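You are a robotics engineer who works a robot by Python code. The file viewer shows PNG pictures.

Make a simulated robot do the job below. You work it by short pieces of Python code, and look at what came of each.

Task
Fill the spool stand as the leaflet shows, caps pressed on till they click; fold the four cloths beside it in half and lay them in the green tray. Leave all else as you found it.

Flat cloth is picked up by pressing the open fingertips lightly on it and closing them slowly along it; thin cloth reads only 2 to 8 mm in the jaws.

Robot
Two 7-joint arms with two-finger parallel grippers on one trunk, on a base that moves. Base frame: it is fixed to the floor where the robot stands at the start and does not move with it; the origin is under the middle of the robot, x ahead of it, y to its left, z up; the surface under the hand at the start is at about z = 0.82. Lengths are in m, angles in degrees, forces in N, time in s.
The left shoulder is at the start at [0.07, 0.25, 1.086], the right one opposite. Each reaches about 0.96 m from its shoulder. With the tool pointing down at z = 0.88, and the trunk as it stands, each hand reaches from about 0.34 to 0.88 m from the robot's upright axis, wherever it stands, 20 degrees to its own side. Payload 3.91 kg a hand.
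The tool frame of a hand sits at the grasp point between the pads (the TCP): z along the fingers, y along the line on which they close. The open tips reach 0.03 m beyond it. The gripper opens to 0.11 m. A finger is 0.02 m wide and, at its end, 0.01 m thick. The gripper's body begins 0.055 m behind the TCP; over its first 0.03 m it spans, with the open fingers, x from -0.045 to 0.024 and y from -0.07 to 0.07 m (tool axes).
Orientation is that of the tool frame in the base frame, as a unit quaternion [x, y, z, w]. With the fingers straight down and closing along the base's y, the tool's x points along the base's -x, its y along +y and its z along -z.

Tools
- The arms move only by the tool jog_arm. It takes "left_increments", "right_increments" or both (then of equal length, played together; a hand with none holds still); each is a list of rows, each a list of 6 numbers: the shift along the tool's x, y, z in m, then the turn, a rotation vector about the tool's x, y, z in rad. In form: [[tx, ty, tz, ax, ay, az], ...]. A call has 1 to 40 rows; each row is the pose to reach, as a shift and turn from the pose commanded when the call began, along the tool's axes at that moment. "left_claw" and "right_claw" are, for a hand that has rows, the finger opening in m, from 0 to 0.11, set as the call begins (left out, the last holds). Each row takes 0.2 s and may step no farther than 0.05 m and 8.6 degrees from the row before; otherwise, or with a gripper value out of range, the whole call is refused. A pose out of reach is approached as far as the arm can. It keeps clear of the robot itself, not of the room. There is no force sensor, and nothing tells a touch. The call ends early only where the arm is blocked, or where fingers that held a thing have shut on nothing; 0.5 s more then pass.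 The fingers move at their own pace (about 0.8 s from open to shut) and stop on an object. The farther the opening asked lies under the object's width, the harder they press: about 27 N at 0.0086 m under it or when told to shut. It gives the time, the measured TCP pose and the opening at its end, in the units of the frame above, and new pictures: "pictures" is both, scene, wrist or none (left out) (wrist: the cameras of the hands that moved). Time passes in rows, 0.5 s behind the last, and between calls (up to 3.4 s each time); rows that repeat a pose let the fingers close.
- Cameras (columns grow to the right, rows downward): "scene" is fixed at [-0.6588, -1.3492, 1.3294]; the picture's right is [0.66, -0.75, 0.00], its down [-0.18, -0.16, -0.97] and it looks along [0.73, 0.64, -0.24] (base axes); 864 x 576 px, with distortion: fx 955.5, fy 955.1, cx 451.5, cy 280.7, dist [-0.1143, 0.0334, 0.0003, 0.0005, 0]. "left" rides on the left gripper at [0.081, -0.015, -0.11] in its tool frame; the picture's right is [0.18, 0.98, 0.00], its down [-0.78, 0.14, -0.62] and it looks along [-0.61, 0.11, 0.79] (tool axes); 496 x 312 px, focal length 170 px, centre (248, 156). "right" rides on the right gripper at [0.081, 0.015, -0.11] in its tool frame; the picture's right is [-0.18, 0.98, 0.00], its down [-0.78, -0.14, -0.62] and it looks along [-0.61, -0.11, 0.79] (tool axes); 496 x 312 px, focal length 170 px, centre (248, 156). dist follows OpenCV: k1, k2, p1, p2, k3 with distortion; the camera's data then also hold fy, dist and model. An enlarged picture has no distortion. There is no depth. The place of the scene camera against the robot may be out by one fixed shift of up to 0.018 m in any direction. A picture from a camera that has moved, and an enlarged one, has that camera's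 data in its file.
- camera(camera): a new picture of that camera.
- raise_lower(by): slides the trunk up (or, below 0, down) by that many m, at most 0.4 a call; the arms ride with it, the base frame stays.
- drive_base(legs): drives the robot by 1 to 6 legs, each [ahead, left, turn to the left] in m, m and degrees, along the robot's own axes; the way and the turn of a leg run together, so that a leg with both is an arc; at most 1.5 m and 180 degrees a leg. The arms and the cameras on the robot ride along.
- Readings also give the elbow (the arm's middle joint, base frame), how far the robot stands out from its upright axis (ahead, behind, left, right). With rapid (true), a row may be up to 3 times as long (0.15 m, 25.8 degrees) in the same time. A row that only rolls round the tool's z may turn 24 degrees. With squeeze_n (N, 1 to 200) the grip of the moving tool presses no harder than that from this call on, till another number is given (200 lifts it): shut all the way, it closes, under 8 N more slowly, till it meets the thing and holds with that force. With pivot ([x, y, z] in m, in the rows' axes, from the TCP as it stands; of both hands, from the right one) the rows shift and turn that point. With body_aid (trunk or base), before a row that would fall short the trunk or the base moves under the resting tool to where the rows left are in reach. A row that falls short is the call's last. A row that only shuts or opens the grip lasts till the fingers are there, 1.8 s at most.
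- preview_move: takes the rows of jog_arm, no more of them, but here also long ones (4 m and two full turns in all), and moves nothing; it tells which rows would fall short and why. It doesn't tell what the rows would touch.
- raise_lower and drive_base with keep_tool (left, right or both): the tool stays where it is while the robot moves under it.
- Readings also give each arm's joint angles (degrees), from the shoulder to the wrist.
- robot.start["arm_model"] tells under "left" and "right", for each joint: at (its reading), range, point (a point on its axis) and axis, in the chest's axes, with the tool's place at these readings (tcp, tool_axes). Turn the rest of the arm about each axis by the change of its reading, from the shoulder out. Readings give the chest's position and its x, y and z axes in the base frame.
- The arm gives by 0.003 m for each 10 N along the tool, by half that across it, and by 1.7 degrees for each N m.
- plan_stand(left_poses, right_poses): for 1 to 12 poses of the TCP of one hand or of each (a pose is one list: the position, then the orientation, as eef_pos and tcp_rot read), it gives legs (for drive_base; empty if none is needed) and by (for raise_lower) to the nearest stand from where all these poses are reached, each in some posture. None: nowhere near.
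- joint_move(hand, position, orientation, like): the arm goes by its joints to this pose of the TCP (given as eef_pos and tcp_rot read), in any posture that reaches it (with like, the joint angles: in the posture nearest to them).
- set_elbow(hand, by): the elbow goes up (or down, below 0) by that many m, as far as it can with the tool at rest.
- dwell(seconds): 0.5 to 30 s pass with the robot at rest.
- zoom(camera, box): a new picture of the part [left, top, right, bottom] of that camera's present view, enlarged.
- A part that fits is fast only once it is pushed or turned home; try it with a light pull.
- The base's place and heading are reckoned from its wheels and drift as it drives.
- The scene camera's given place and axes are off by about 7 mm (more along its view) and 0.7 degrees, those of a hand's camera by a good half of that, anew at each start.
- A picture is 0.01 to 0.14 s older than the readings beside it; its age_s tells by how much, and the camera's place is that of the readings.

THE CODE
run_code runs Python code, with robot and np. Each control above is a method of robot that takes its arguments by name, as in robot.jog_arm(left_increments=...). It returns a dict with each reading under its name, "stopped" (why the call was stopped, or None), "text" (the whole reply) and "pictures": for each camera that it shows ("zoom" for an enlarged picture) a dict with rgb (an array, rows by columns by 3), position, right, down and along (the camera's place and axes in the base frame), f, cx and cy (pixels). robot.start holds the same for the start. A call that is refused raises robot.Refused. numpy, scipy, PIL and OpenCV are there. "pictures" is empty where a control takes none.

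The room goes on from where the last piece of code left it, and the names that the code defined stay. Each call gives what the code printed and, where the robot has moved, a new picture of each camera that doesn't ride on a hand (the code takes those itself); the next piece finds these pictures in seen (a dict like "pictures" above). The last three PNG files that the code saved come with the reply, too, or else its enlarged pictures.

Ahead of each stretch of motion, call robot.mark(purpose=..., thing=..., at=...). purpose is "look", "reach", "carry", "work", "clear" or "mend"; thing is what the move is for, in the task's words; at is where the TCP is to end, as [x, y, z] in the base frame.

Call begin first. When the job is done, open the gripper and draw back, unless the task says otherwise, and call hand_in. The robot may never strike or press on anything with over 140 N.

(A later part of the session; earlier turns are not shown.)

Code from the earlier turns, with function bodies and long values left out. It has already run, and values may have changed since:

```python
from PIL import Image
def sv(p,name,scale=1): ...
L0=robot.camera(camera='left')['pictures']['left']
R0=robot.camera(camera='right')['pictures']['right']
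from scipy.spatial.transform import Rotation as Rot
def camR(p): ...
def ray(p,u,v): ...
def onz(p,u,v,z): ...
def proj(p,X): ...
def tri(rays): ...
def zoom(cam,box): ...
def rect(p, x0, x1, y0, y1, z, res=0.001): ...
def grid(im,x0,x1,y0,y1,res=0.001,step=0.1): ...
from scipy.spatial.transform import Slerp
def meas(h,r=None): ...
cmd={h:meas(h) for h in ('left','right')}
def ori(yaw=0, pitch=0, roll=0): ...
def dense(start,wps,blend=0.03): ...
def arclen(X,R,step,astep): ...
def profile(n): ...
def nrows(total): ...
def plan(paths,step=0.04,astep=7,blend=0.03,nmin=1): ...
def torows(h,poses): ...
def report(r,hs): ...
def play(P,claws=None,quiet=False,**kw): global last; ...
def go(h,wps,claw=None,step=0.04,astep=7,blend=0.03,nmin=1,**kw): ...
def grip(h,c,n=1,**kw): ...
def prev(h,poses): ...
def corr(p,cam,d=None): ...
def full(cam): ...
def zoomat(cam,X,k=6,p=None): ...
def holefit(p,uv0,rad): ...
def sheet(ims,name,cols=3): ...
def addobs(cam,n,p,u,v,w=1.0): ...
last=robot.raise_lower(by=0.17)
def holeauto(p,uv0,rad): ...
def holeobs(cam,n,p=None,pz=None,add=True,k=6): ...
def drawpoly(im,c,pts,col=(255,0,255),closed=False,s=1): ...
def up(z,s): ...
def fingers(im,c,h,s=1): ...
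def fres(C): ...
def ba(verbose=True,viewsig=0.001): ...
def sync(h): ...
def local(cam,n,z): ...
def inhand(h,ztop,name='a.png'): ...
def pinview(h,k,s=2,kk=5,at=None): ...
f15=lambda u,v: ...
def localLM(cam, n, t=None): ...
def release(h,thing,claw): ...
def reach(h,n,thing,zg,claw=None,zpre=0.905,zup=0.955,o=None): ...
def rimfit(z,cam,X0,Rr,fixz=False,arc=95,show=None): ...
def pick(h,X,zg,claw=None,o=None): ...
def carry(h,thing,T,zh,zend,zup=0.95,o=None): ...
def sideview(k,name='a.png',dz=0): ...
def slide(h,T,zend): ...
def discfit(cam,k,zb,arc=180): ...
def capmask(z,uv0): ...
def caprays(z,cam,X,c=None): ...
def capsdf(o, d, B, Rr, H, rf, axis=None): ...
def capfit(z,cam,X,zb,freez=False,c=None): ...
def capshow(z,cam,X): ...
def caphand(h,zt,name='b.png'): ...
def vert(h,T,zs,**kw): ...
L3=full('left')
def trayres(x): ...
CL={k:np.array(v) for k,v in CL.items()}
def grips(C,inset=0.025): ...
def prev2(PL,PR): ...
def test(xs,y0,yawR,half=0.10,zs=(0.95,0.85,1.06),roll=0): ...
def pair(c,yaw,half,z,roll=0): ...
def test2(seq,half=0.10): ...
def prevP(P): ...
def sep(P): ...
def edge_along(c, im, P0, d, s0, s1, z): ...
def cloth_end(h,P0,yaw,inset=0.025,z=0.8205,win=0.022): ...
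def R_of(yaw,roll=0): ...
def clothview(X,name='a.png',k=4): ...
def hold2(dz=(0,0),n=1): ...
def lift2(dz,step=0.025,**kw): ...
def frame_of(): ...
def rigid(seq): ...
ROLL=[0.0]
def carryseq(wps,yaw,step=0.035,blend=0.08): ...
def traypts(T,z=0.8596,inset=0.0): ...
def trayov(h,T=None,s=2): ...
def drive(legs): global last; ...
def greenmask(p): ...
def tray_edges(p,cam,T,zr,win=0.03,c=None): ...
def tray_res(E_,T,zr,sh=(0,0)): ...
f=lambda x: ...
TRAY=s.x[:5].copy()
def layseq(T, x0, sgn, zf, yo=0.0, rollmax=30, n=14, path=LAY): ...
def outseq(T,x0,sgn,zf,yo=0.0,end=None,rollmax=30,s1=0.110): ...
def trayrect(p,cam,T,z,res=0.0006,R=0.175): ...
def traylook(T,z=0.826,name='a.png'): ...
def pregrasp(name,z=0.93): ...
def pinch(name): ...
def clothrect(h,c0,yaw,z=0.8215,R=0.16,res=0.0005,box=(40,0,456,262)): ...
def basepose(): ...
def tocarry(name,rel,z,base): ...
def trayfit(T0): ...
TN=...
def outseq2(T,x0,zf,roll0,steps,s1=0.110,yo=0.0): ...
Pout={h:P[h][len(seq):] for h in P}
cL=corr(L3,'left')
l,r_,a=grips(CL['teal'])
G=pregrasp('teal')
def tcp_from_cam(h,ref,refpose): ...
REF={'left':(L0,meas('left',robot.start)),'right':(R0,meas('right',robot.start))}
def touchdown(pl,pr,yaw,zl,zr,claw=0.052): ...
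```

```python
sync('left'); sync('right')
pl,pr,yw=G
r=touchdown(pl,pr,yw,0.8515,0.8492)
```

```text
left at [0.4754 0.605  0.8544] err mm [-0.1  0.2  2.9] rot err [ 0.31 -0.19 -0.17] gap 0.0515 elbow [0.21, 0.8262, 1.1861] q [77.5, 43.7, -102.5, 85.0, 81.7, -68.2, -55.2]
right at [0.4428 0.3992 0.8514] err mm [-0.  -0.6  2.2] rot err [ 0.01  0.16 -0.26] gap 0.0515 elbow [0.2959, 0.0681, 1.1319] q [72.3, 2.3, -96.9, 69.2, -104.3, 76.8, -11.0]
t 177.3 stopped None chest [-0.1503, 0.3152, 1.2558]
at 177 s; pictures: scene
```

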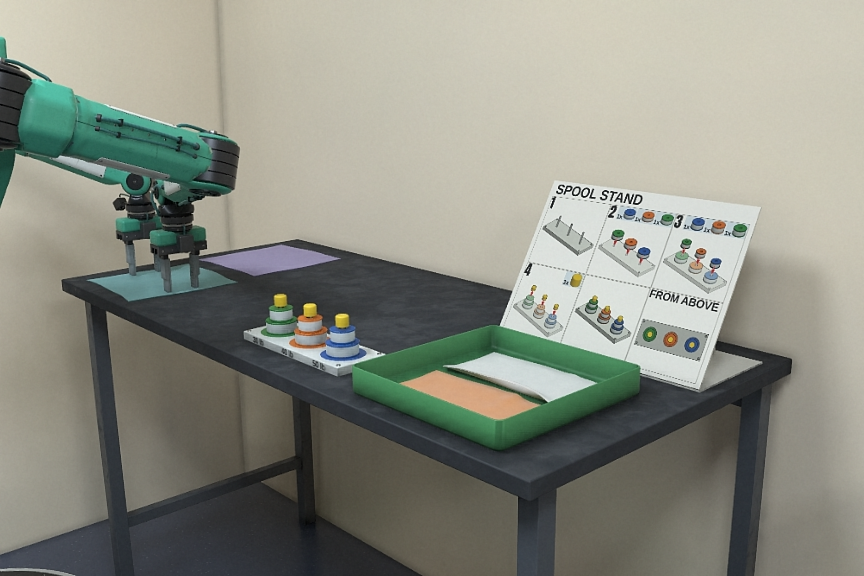

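```python
robot.mark(purpose='work',thing='teal cloth',at=list(meas('left')[0]))
play(hold2(n=9),{'left':0.0,'right':0.0},squeeze_n=7.5)
def pinchview():
    c=(meas('left')[0]+meas('right')[0])/2
    clothview(c,k=5)
    sheet([up(zoom(h,[168,80,328,181]),1.5) for h in('left','right')],'b.png',2)
pinchview()
```

```text
left at [0.4761 0.6052 0.8544] err mm [0.6 0.4 2.9] rot err [-0.16  0.01 -0.34] gap 0.0026 elbow [0.2101, 0.8261, 1.1848] q [77.2, 43.6, -101.9, 84.6, 82.0, -68.5, -55.9]
right at [0.4423 0.3996 0.8512] err mm [-0.5 -0.2  2. ] rot err [-0.05  0.41 -0.1 ] gap 0.0026 elbow [0.296, 0.069, 1.1321] q [72.3, 2.2, -96.8, 69.0, -104.0, 77.0, -11.4]
t 183.3 stopped None chest [-0.1504, 0.3152, 1.2557]
at 183 s; pictures: scene, a.png, b.png
```

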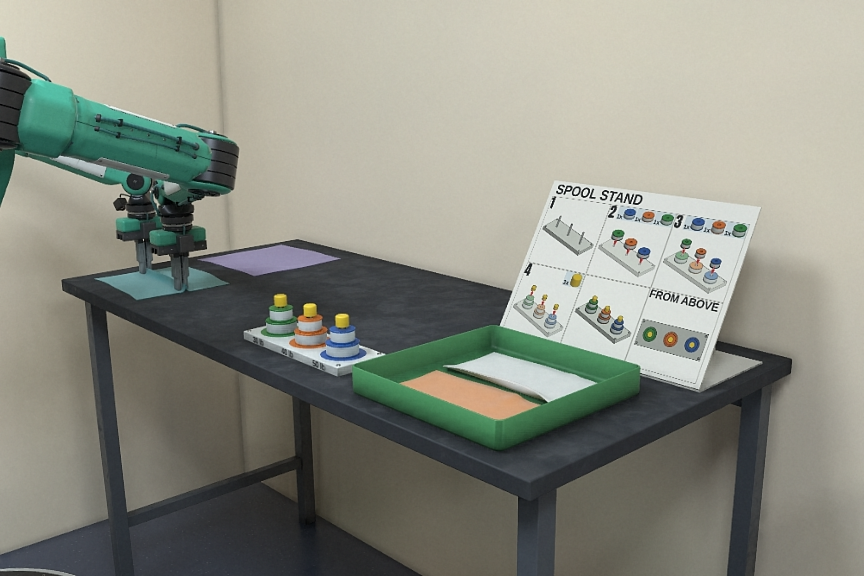

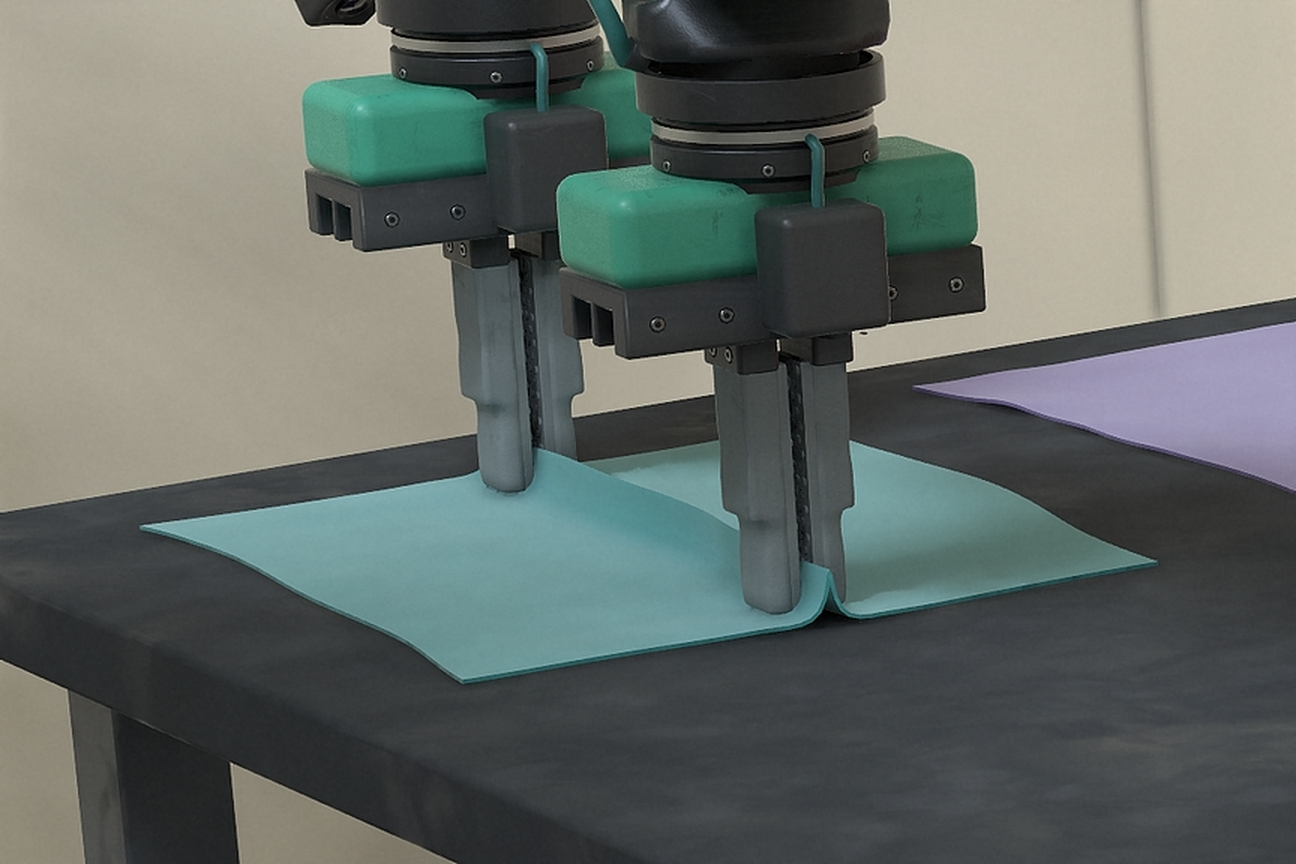

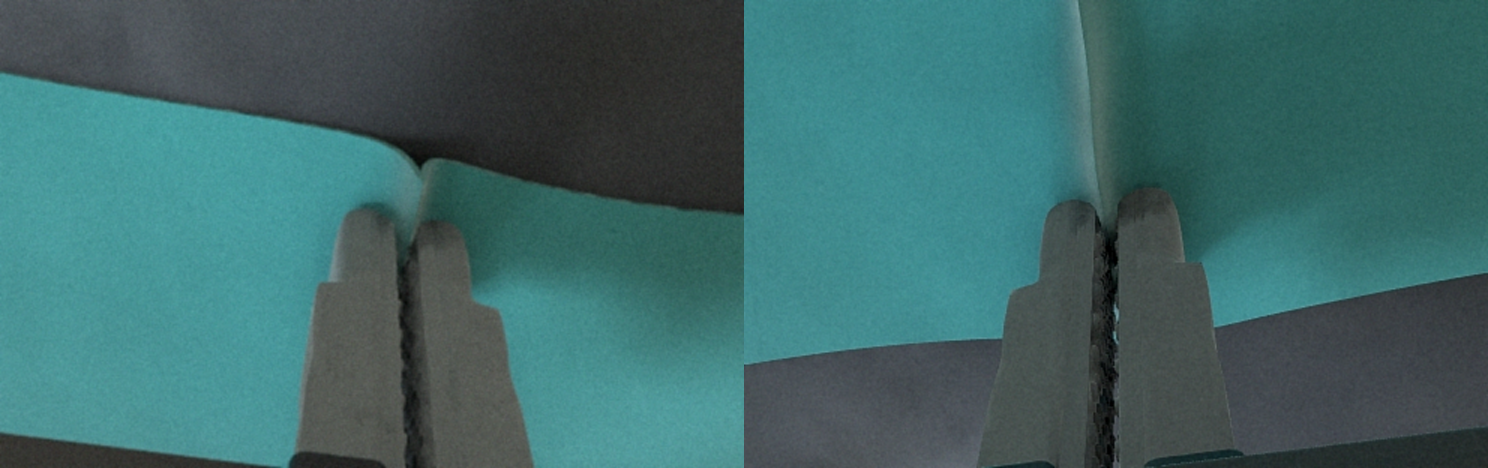

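```python
r=lift2(0.165,squeeze_n=20)
c=(meas('left')[0]+meas('right')[0])/2
clothview(c-[0,0,0.08],k=5)
sheet([up(zoom(h,[168,20,328,161]),1.5) for h in('left','right')],'b.png',2)
```

```text
left at [0.4761 0.6043 1.0171] err mm [ 0.6 -0.5  0.6] rot err [-0.15  0.17 -0.26] gap 0.0026 elbow [0.1971, 0.849, 1.2561] q [90.4, 48.1, -97.3, 93.1, 89.8, -82.8, -54.4]
right at [0.443  0.3994 1.0142] err mm [ 0.2 -0.4  0. ] rot err [ 0.01  0.16 -0.17] gap 0.0026 elbow [0.3139, 0.0489, 1.2171] q [84.2, 5.0, -89.5, 78.4, -95.8, 88.8, -7.3]
t 185.6 stopped None chest [-0.1489, 0.3156, 1.2566]
at 187 s; pictures: scene, a.png, b.png
```

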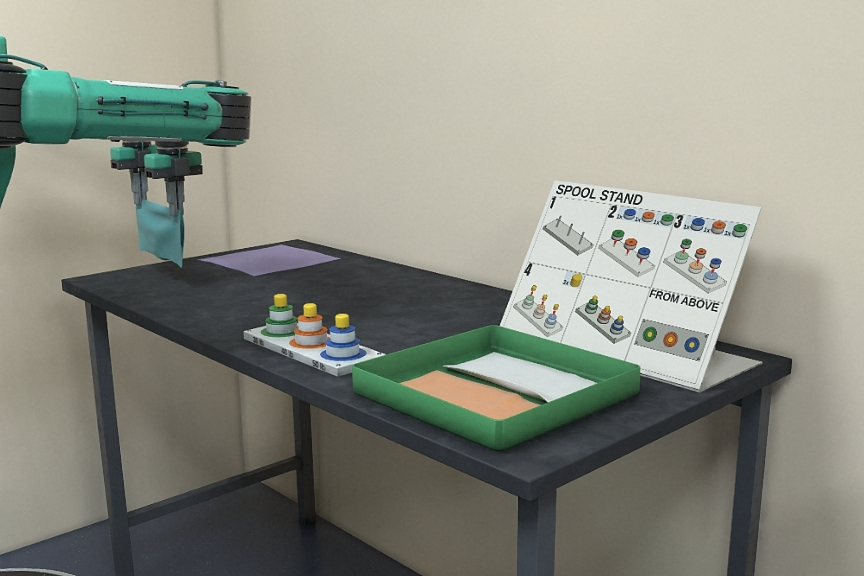

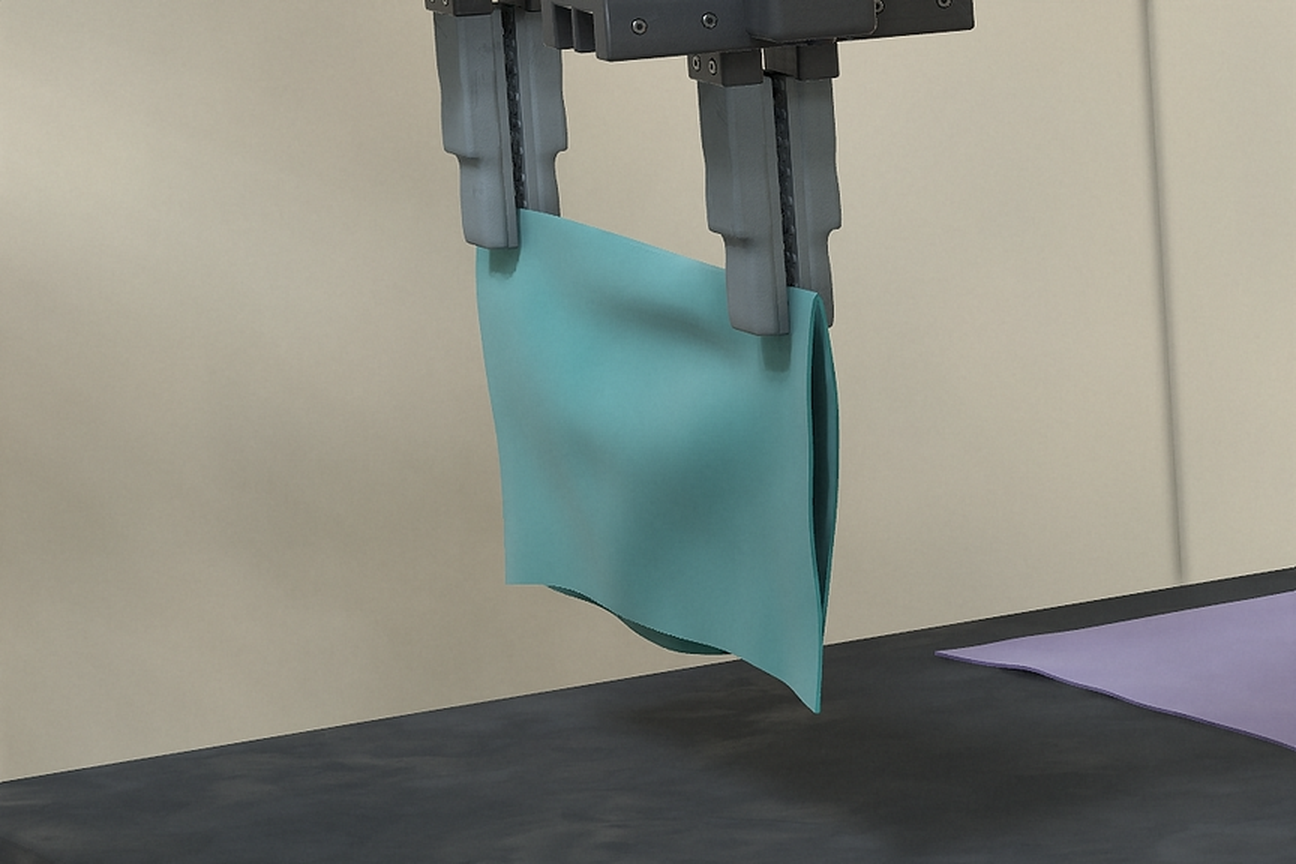

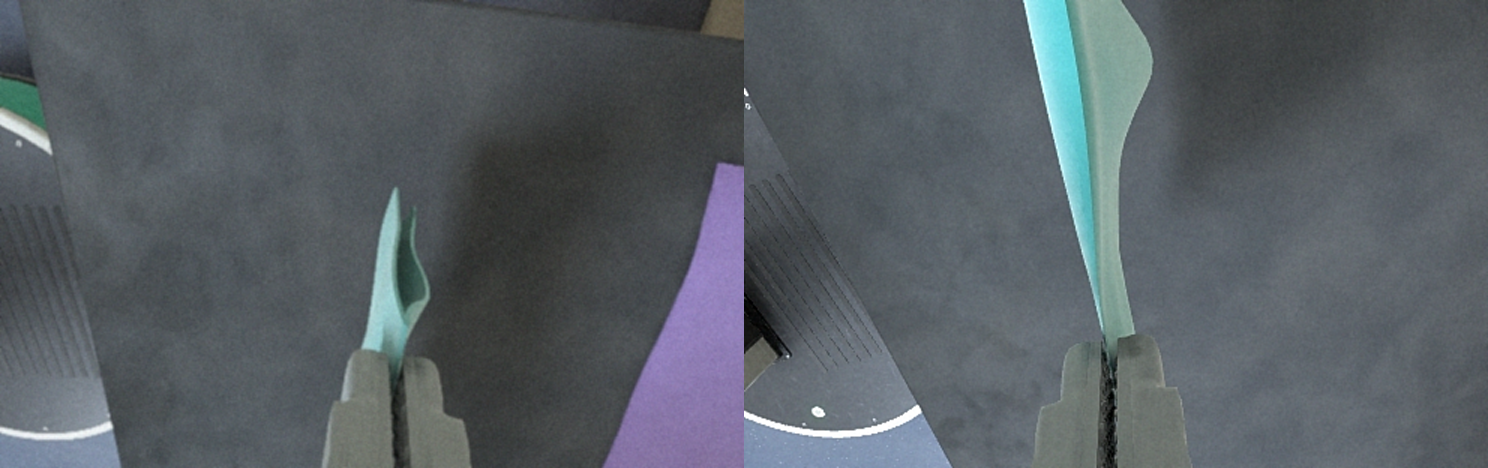

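```python
def hangview():
    z=zoomat('scene',meas('left')[0]*0.5+meas('right')[0]*0.5-[0,0,0.06],k=3.5); im=up(z,1.5)
    for h in cmd: fingers(im,corr(z,'scene'),h,1.5)
    Image.fromarray(im).save('a.png')
if tocarry('teal',(0.545,-0.19),1.07,(-0.16,-0.32)):
    TN=trayfit(TRAY); hangview()
```

```text
every row is in reach
left at [0.4013 0.2282 1.0703] err mm [-2.5 -0.7 -0.9] rot err [ 0.01  0.16 -0.26] gap 0.0026 elbow [0.314, 0.591, 1.2789] q [93.3, 6.7, -93.3, 87.1, 93.4, -87.3, -16.0]
right at [0.3815 0.0204 1.0688] err mm [-0.9 -1.9 -0.1] rot err [-0.24  0.09 -0.26] gap 0.0026 elbow [0.1441, -0.265, 1.2489] q [87.5, 58.1, -86.2, 112.3, -90.8, 92.2, -29.7]
t 190.9 stopped None chest [-0.1494, 0.3121, 1.2571]
base [-0.1535, -0.315, 0.6]
left at [ 0.4044 -0.3921  1.0702] err mm [-2.5 -0.7 -0.9] rot err [ 0.01  0.16 -0.26] gap 0.0026 elbow [0.314, -0.031, 1.2791] q [93.3, 6.8, -93.3, 87.2, 93.4, -87.2, -16.0]
right at [ 0.3866 -0.5998  1.0691] err mm [-0.9 -1.9 -0.1] rot err [-0.24  0.09 -0.26] gap 0.0026 elbow [0.1521, -0.8901, 1.2479] q [87.4, 58.1, -86.1, 112.3, -90.7, 92.1, -29.7]
t 194.8 stopped None chest [-0.1467, -0.3142, 1.2569]
tray [ 0.3957 -0.5029 -0.0935  0.3095  0.3102] -5.359753340935139 [37 42 26 24] 1.2896401966068367
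at 195 s; pictures: scene, b.png, a.png
```

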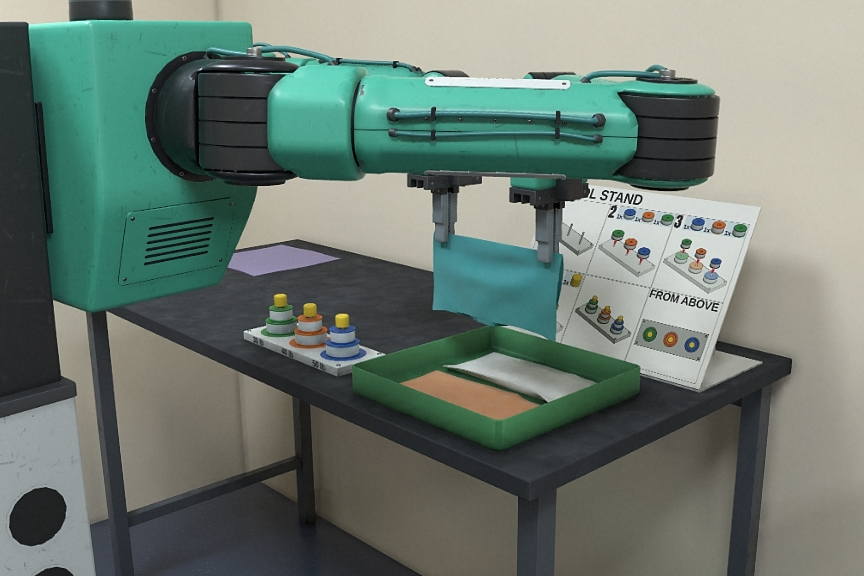

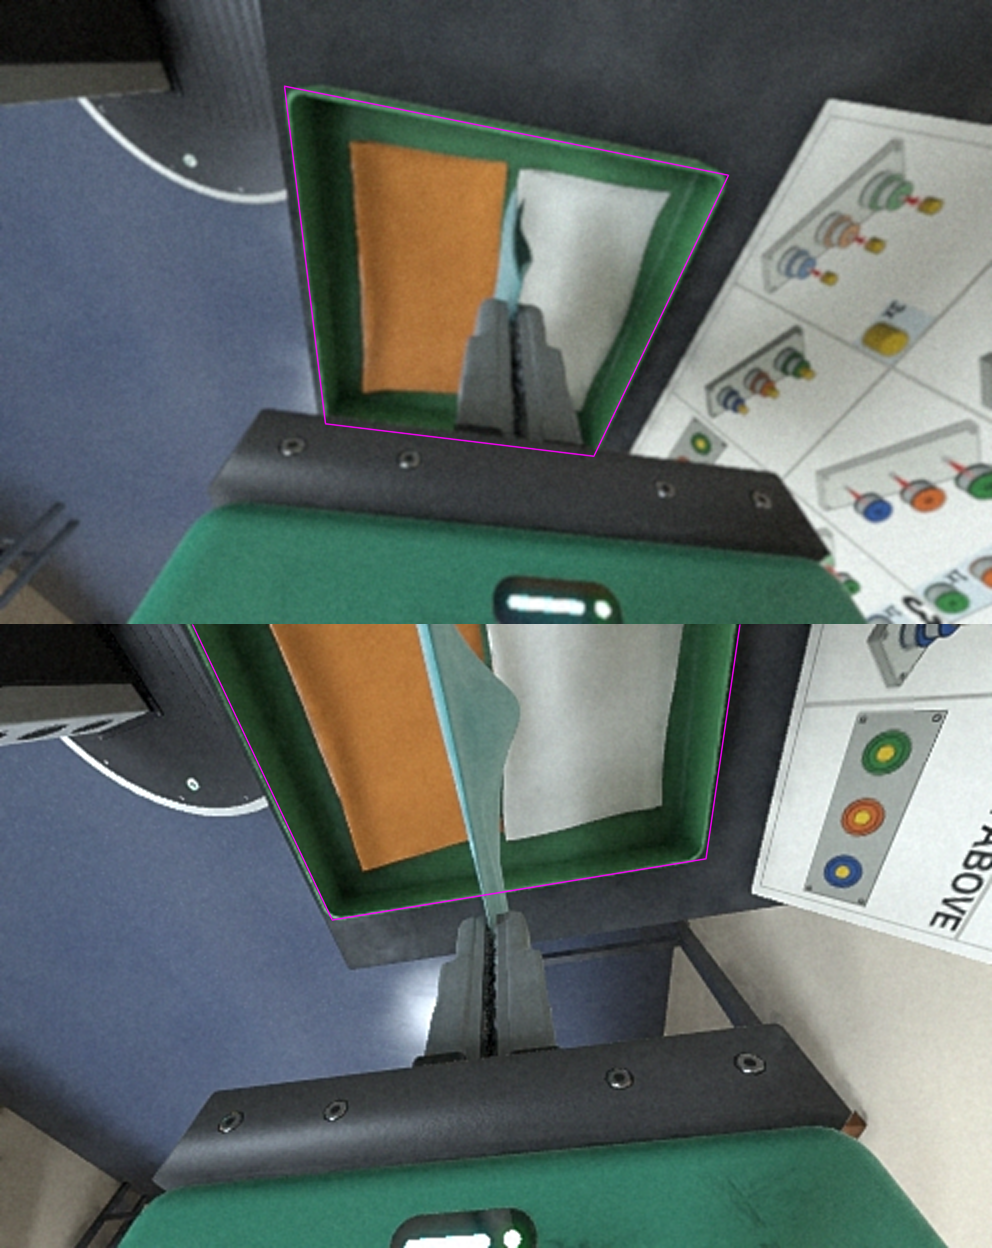

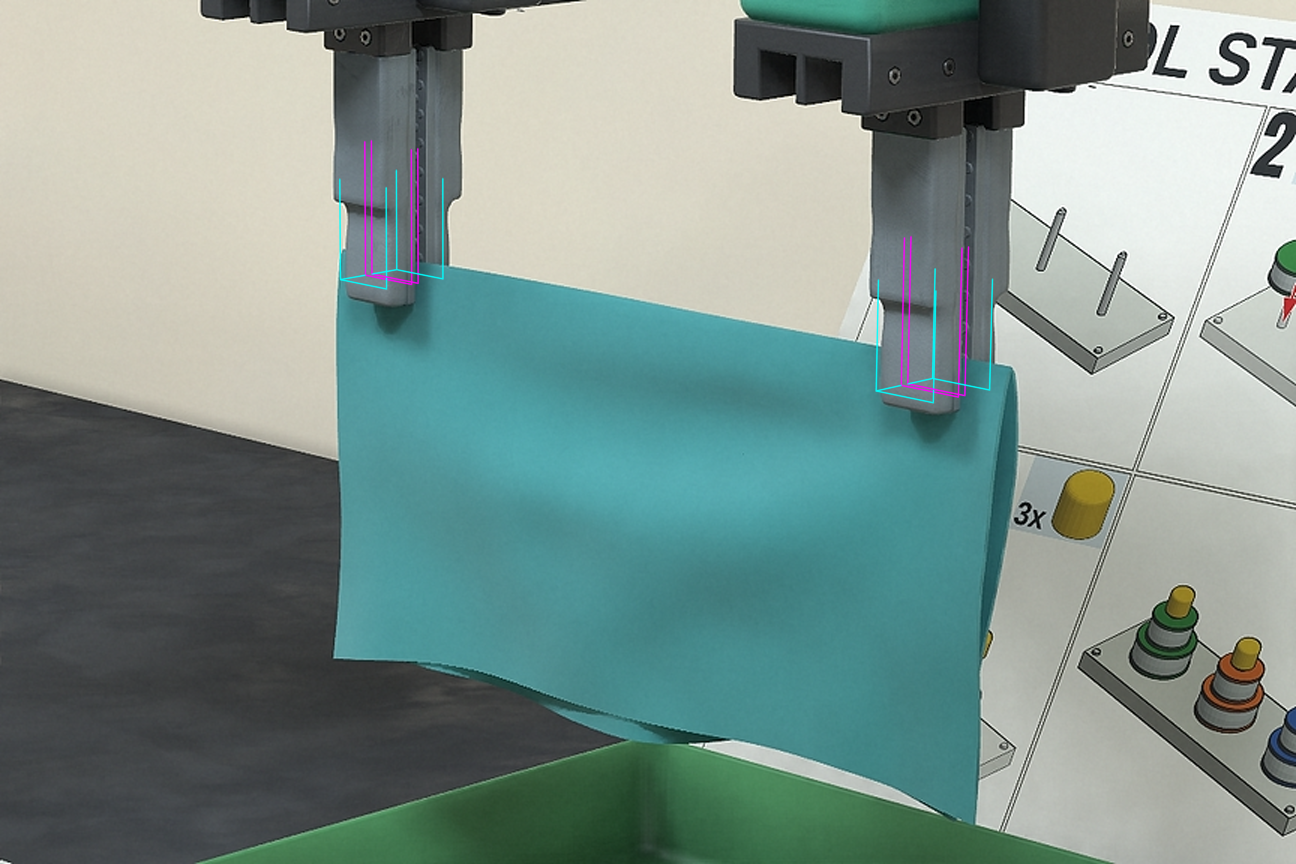

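```python
TL=TN.copy(); TL[0]=0.3965; TL[1]+=0.0013
LAY2=np.array([(0.002,0.119),(0.012,0.109),(0.028,0.099),(0.046,0.085),(0.064,0.068),(0.080,0.051),(0.093,0.035),(0.102,0.023),(0.108,0.016)])
OUT2=[(0.003,0.019,23),(0.007,0.025,20),(0.012,0.034,16),(0.016,0.05,12),(0.018,0.075,8),(0.016,0.10,4),(0.008,0.128,1),(0.0,0.141,0)]
ZF2=0.8215+0.003+0.0035
seq=layseq(TL,-0.003,-1,ZF2,rollmax=24,path=LAY2); P=rigid(seq+outseq2(TL,-0.003,ZF2,24,OUT2,s1=0.108))
if prevP(P):
    robot.mark(purpose='carry',thing='teal cloth',at=list(P['left'][len(seq)-1][0]))
    r=play({h:P[h][:len(seq)] for h in P}); ROLL[0]=-24
    Pout={h:P[h][len(seq):] for h in P}
    clothview([0.33,-0.50,0.86],k=3.5)
    sheet([up(zoom(h,[148,30,388,181]),1.5) for h in('left','right')],'b.png',2)
```

```text
every row is in reach
left at [ 0.2805 -0.3882  0.8721] err mm [-2.6 -1.4 -0.2] rot err [-0.12 -0.02 -0.3 ] gap 0.0024 elbow [0.3069, -0.0471, 1.1758] q [79.5, 4.3, -114.4, 110.2, 46.7, -78.2, 21.8]
right at [ 0.2629 -0.5962  0.8705] err mm [-1.6 -2.9 -0. ] rot err [-0.26  0.23  0.07] gap 0.0024 elbow [0.0759, -0.9211, 1.168] q [60.7, 66.7, -100.6, 134.1, -150.8, 70.2, -2.0]
t 200.2 stopped None chest [-0.1482, -0.3155, 1.2566]
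at 200 s; pictures: scene, a.png, b.png
```

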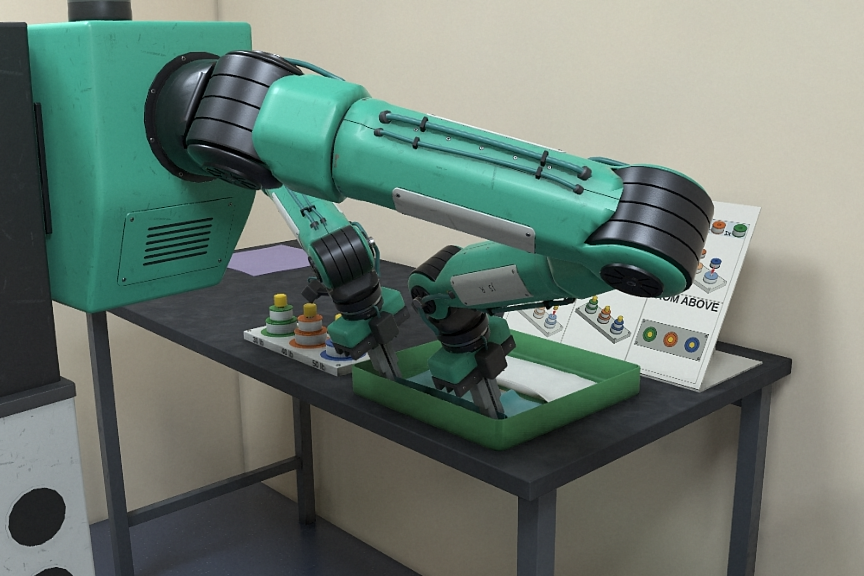

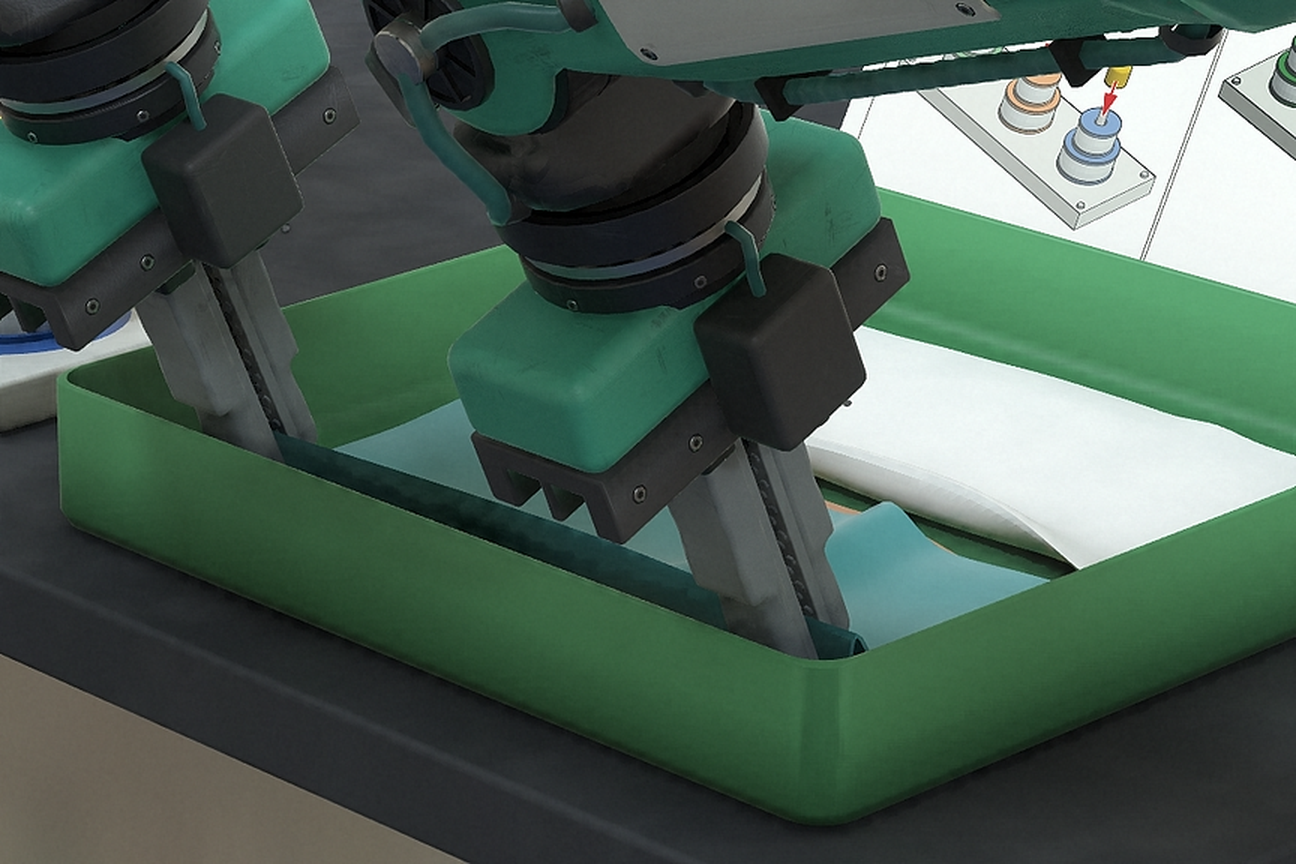

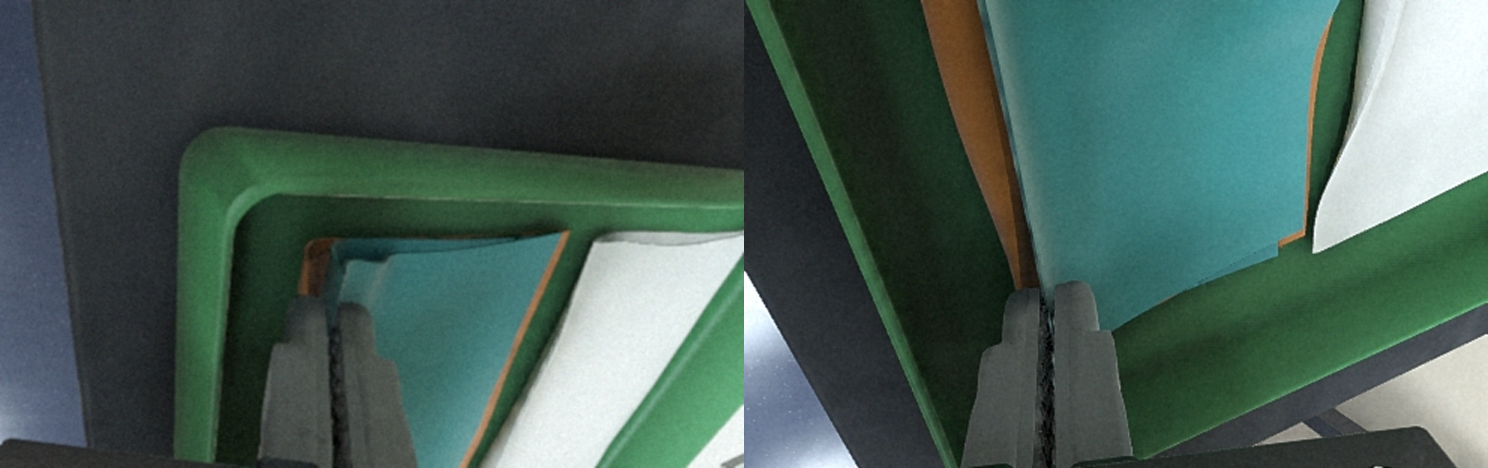

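```python
robot.mark(purpose='clear',thing='teal cloth',at=list(Pout['left'][-1][0]))
r=play(hold2(),{'left':0.016,'right':0.016},quiet=True)
r=play(Pout); ROLL[0]=0
traylook(TN,0.83)
clothview([0.36,-0.51,0.84],'b.png',k=3.5)
sheet([up(zoom('left',[208,50,348,138]),2),up(zoom('right',[208,70,348,158]),2)],'c.png',1)
```

```text
left at [ 0.2929 -0.3899  0.9987] err mm [-2.8 -1.9 -1.2] rot err [ 0.41  0.06 -0.34] gap 0.0154 elbow [0.3131, -0.022, 1.2392] q [87.7, 8.1, -97.8, 105.1, 85.6, -83.0, 1.2]
right at [ 0.2747 -0.5966  0.9982] err mm [-1.6 -2.2  0.1] rot err [-0.25 -0.07 -0.5 ] gap 0.0154 elbow [0.0969, -0.921, 1.2249] q [79.5, 66.8, -90.4, 130.9, -100.0, 85.0, -19.1]
t 204.0 stopped None chest [-0.1478, -0.3155, 1.2569]
at 204 s; pictures: scene, a.png, b.png, c.png
```

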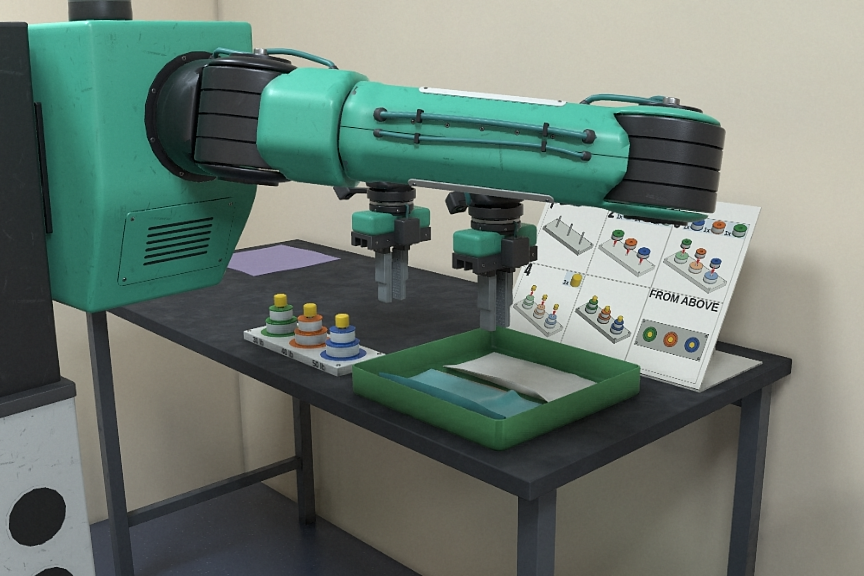

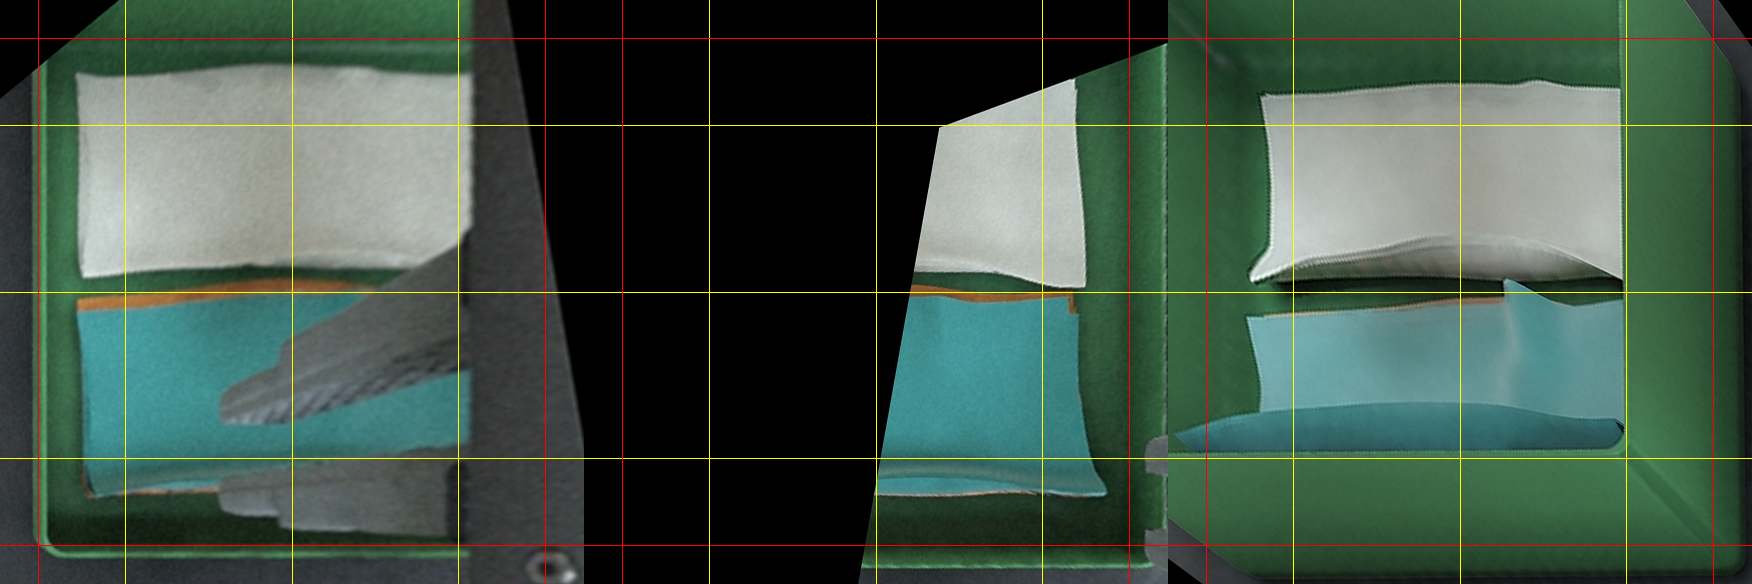

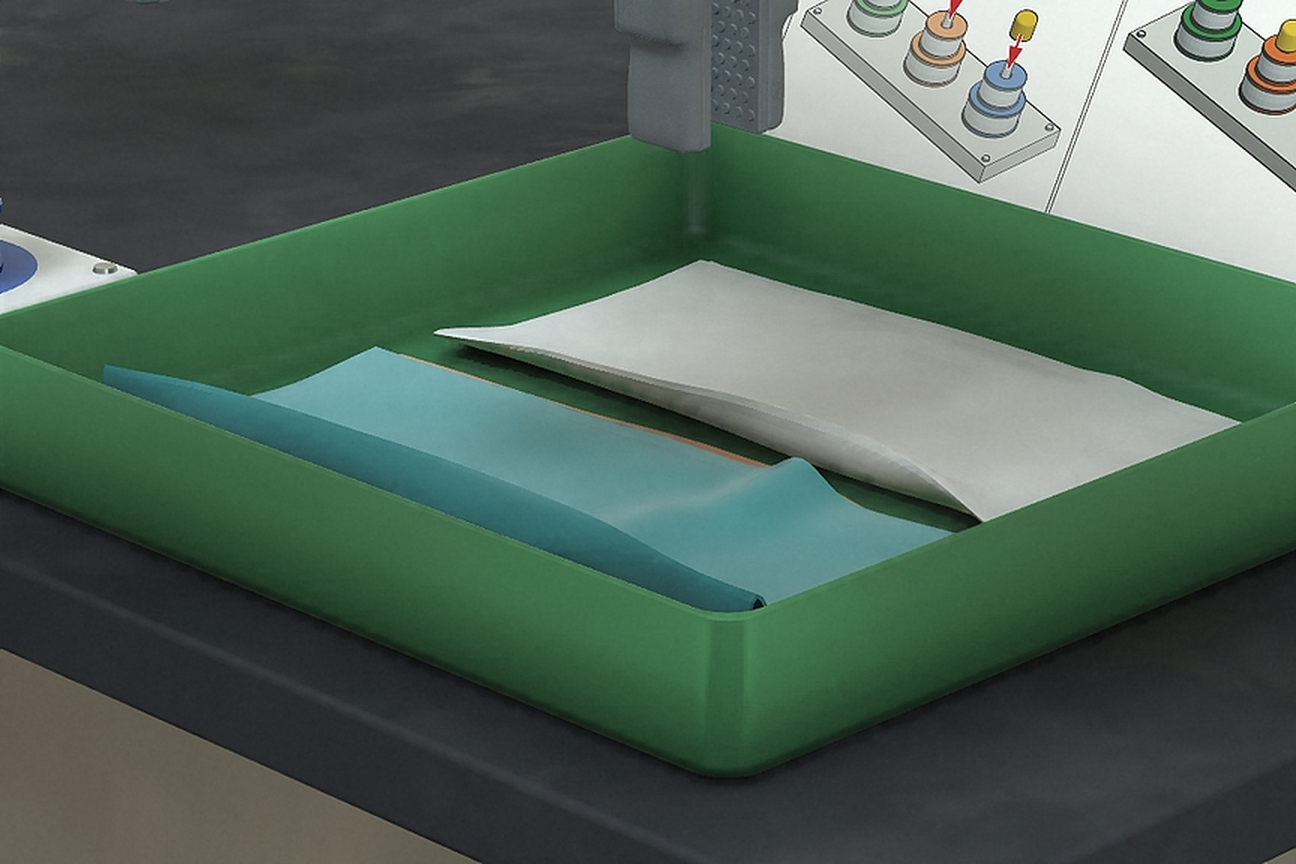

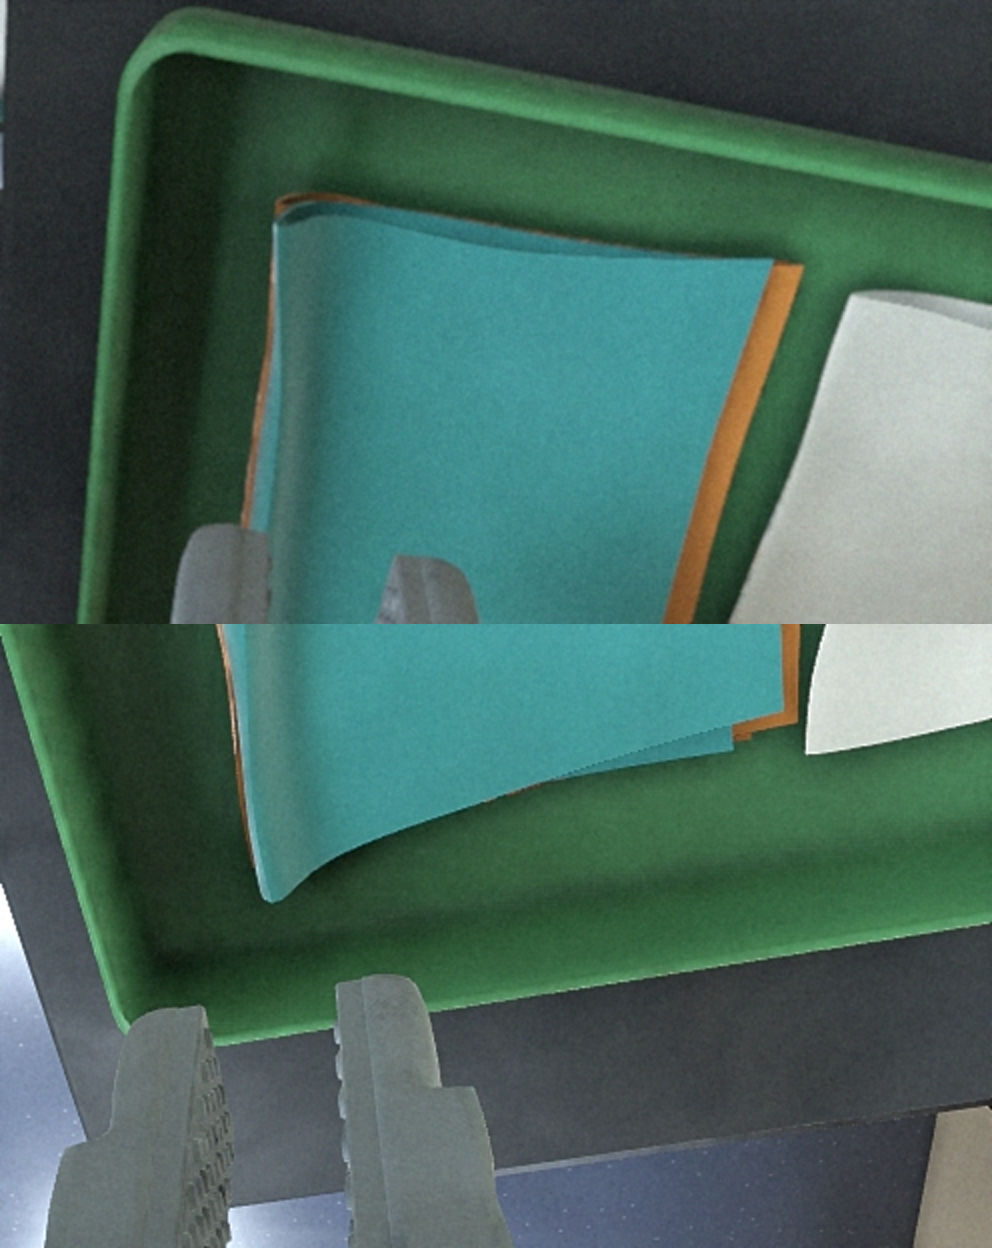

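```python
def totray(X,T):
    ax=np.array([np.cos(T[2]),np.sin(T[2])]); ay=np.array([-ax[1],ax[0]])
    return np.array([(X[:2]-T[:2])@ax,(X[:2]-T[:2])@ay,X[2]])
def rayT(p,cam,u,v,T):
    o,d=ray(corr(p,cam),u,v); ax=np.array([np.cos(T[2]),np.sin(T[2])]); ay=np.array([-ax[1],ax[0]])
    return totray(o,T),np.array([d[:2]@ax,d[:2]@ay,d[2]])
zs=zoomat('scene',[0.36,-0.51,0.84],k=3.5); zl=zoom('left',[208,50,348,138]); zr=zoom('right',[208,70,348,158])
f2=lambda u,v:((u+.5)/2-.5,(v+.5)/2-.5)
print('right tip',tri([rayT(zs,'scene',*f15(760,597),TRAY),rayT(zr,'right',*f2(273,277),TN)]))
print('left tip',tri([rayT(zs,'scene',*f15(105,366),TRAY),rayT(zl,'left',*f2(277,224),TN)]))
print('left hem corner',tri([rayT(zs,'scene',*f15(376,348),TRAY),rayT(zl,'left',*f2(773,260),TN)]))
print('white left fold',tri([rayT(zs,'scene',*f15(435,332),TRAY),rayT(zl,'left',*f2(850,295),TN)]))
for nm,uv,x in(('teal mid',(500,488),-0.11),('teal mid2',(330,427),-0.11),('white mid',(790,412),0.018),('pleat',(797,458),0.0)):
    o,d=rayT(zs,'scene',*f15(*uv),TRAY); print(nm,o+d*(x-o[0])/d[0])
sv(zoomat('scene',[0.27,-0.58,0.85],k=6),'a.png',1.5)
```

```text
right tip (array([-0.1169, -0.1303,  0.8516]), [0.000966969922101161, 0.0009669699221011862])
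left tip (array([-0.1231,  0.1227,  0.851 ]), [0.000534483677301099, 0.0005344836773010264])
left hem corner (array([-0.0119,  0.1294,  0.8289]), [0.0012946359394640065, 0.0012946359394639187])
white left fold (array([0.0082, 0.1252, 0.8302]), [0.0009610733247247905, 0.0009610733247247732])
teal mid [-0.11   -0.0286  0.8514]
teal mid2 [-0.11    0.0404  0.8506]
white mid [ 0.018  -0.0142  0.8376]
pleat [ 0.     -0.0341  0.8334]
at 204 s; pictures: a.png
```

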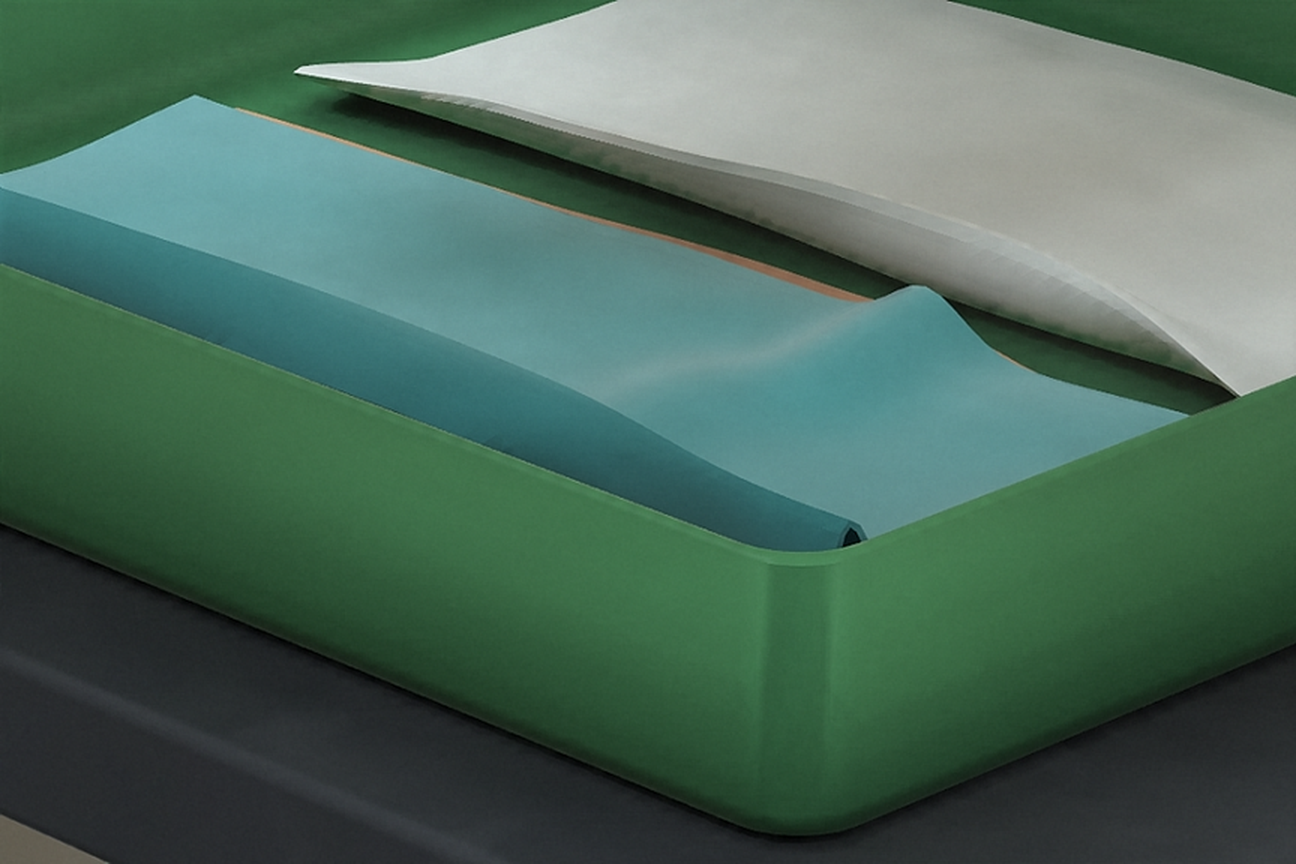

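```python
def strokeseq(T,pts,yo=0.0):
    ax=np.array([np.cos(T[2]),np.sin(T[2])]); ay=np.array([-ax[1],ax[0]]); yaw=np.degrees(T[2])
    return [(np.array([*(T[:2]+ax*x+ay*yo),z+0.033]),yaw,0) for x,z in pts]
def narrow(P,d,n):
    # bring the hands d nearer to each other over the first n rows
    Q={}
    for h,o in(('left','right'),('right','left')):
        Q[h]=[]
        for i,(a,b) in enumerate(zip(P[h],P[o])):
            u=(b[0]-a[0]); u[2]=0; u/=np.linalg.norm(u); Q[h].append((a[0]+u*d/2*min(1,(i+1)/n),a[1]))
    return Q
pts=[(-0.106,0.95),(-0.099,0.92),(-0.094,0.89),(-0.092,0.866),(-0.094,0.851),(-0.100,0.846),(-0.108,0.8425),(-0.115,0.839),(-0.121,0.835),(-0.124,0.832),(-0.124,0.838),(-0.123,0.856),(-0.121,0.885),(-0.118,0.92),(-0.115,0.95),(-0.113,0.962)]
P=narrow(rigid(strokeseq(TL,pts)),0.022,4); print(sep(P))
if prevP(P):
    robot.mark(purpose='work',thing='teal cloth',at=list(P['left'][9][0]))
    r=play(P,{'left':0.0,'right':0.0},squeeze_n=20)
    traylook(TN,0.83)
    clothview([0.36,-0.51,0.84],'b.png',k=3.5)
    sheet([up(zoom('left',[208,50,348,138]),2),up(zoom('right',[208,70,348,158]),2)],'c.png',1)
```

```text
[0.202 0.196 0.191 0.185 0.185 0.185 0.185 0.185 0.185 0.185 0.185 0.185 0.185 0.185 0.185 0.185]
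every row is in reach
left at [ 0.2903 -0.4     0.9951] err mm [-2.3 -1.2 -0.9] rot err [-0.08  0.08 -0.26] gap 0.0 elbow [0.3139, -0.032, 1.238] q [87.6, 6.7, -98.2, 104.2, 85.6, -82.1, 1.8]
right at [ 0.274  -0.5853  0.9938] err mm [-1.3 -2.  -0.2] rot err [-0.24  0.09 -0.5 ] gap 0.0 elbow [0.1079, -0.915, 1.222] q [79.2, 65.0, -90.9, 130.9, -100.6, 84.9, -17.2]
t 207.8 stopped None chest [-0.1477, -0.3154, 1.2571]
at 208 s; pictures: scene, a.png, b.png, c.png
```

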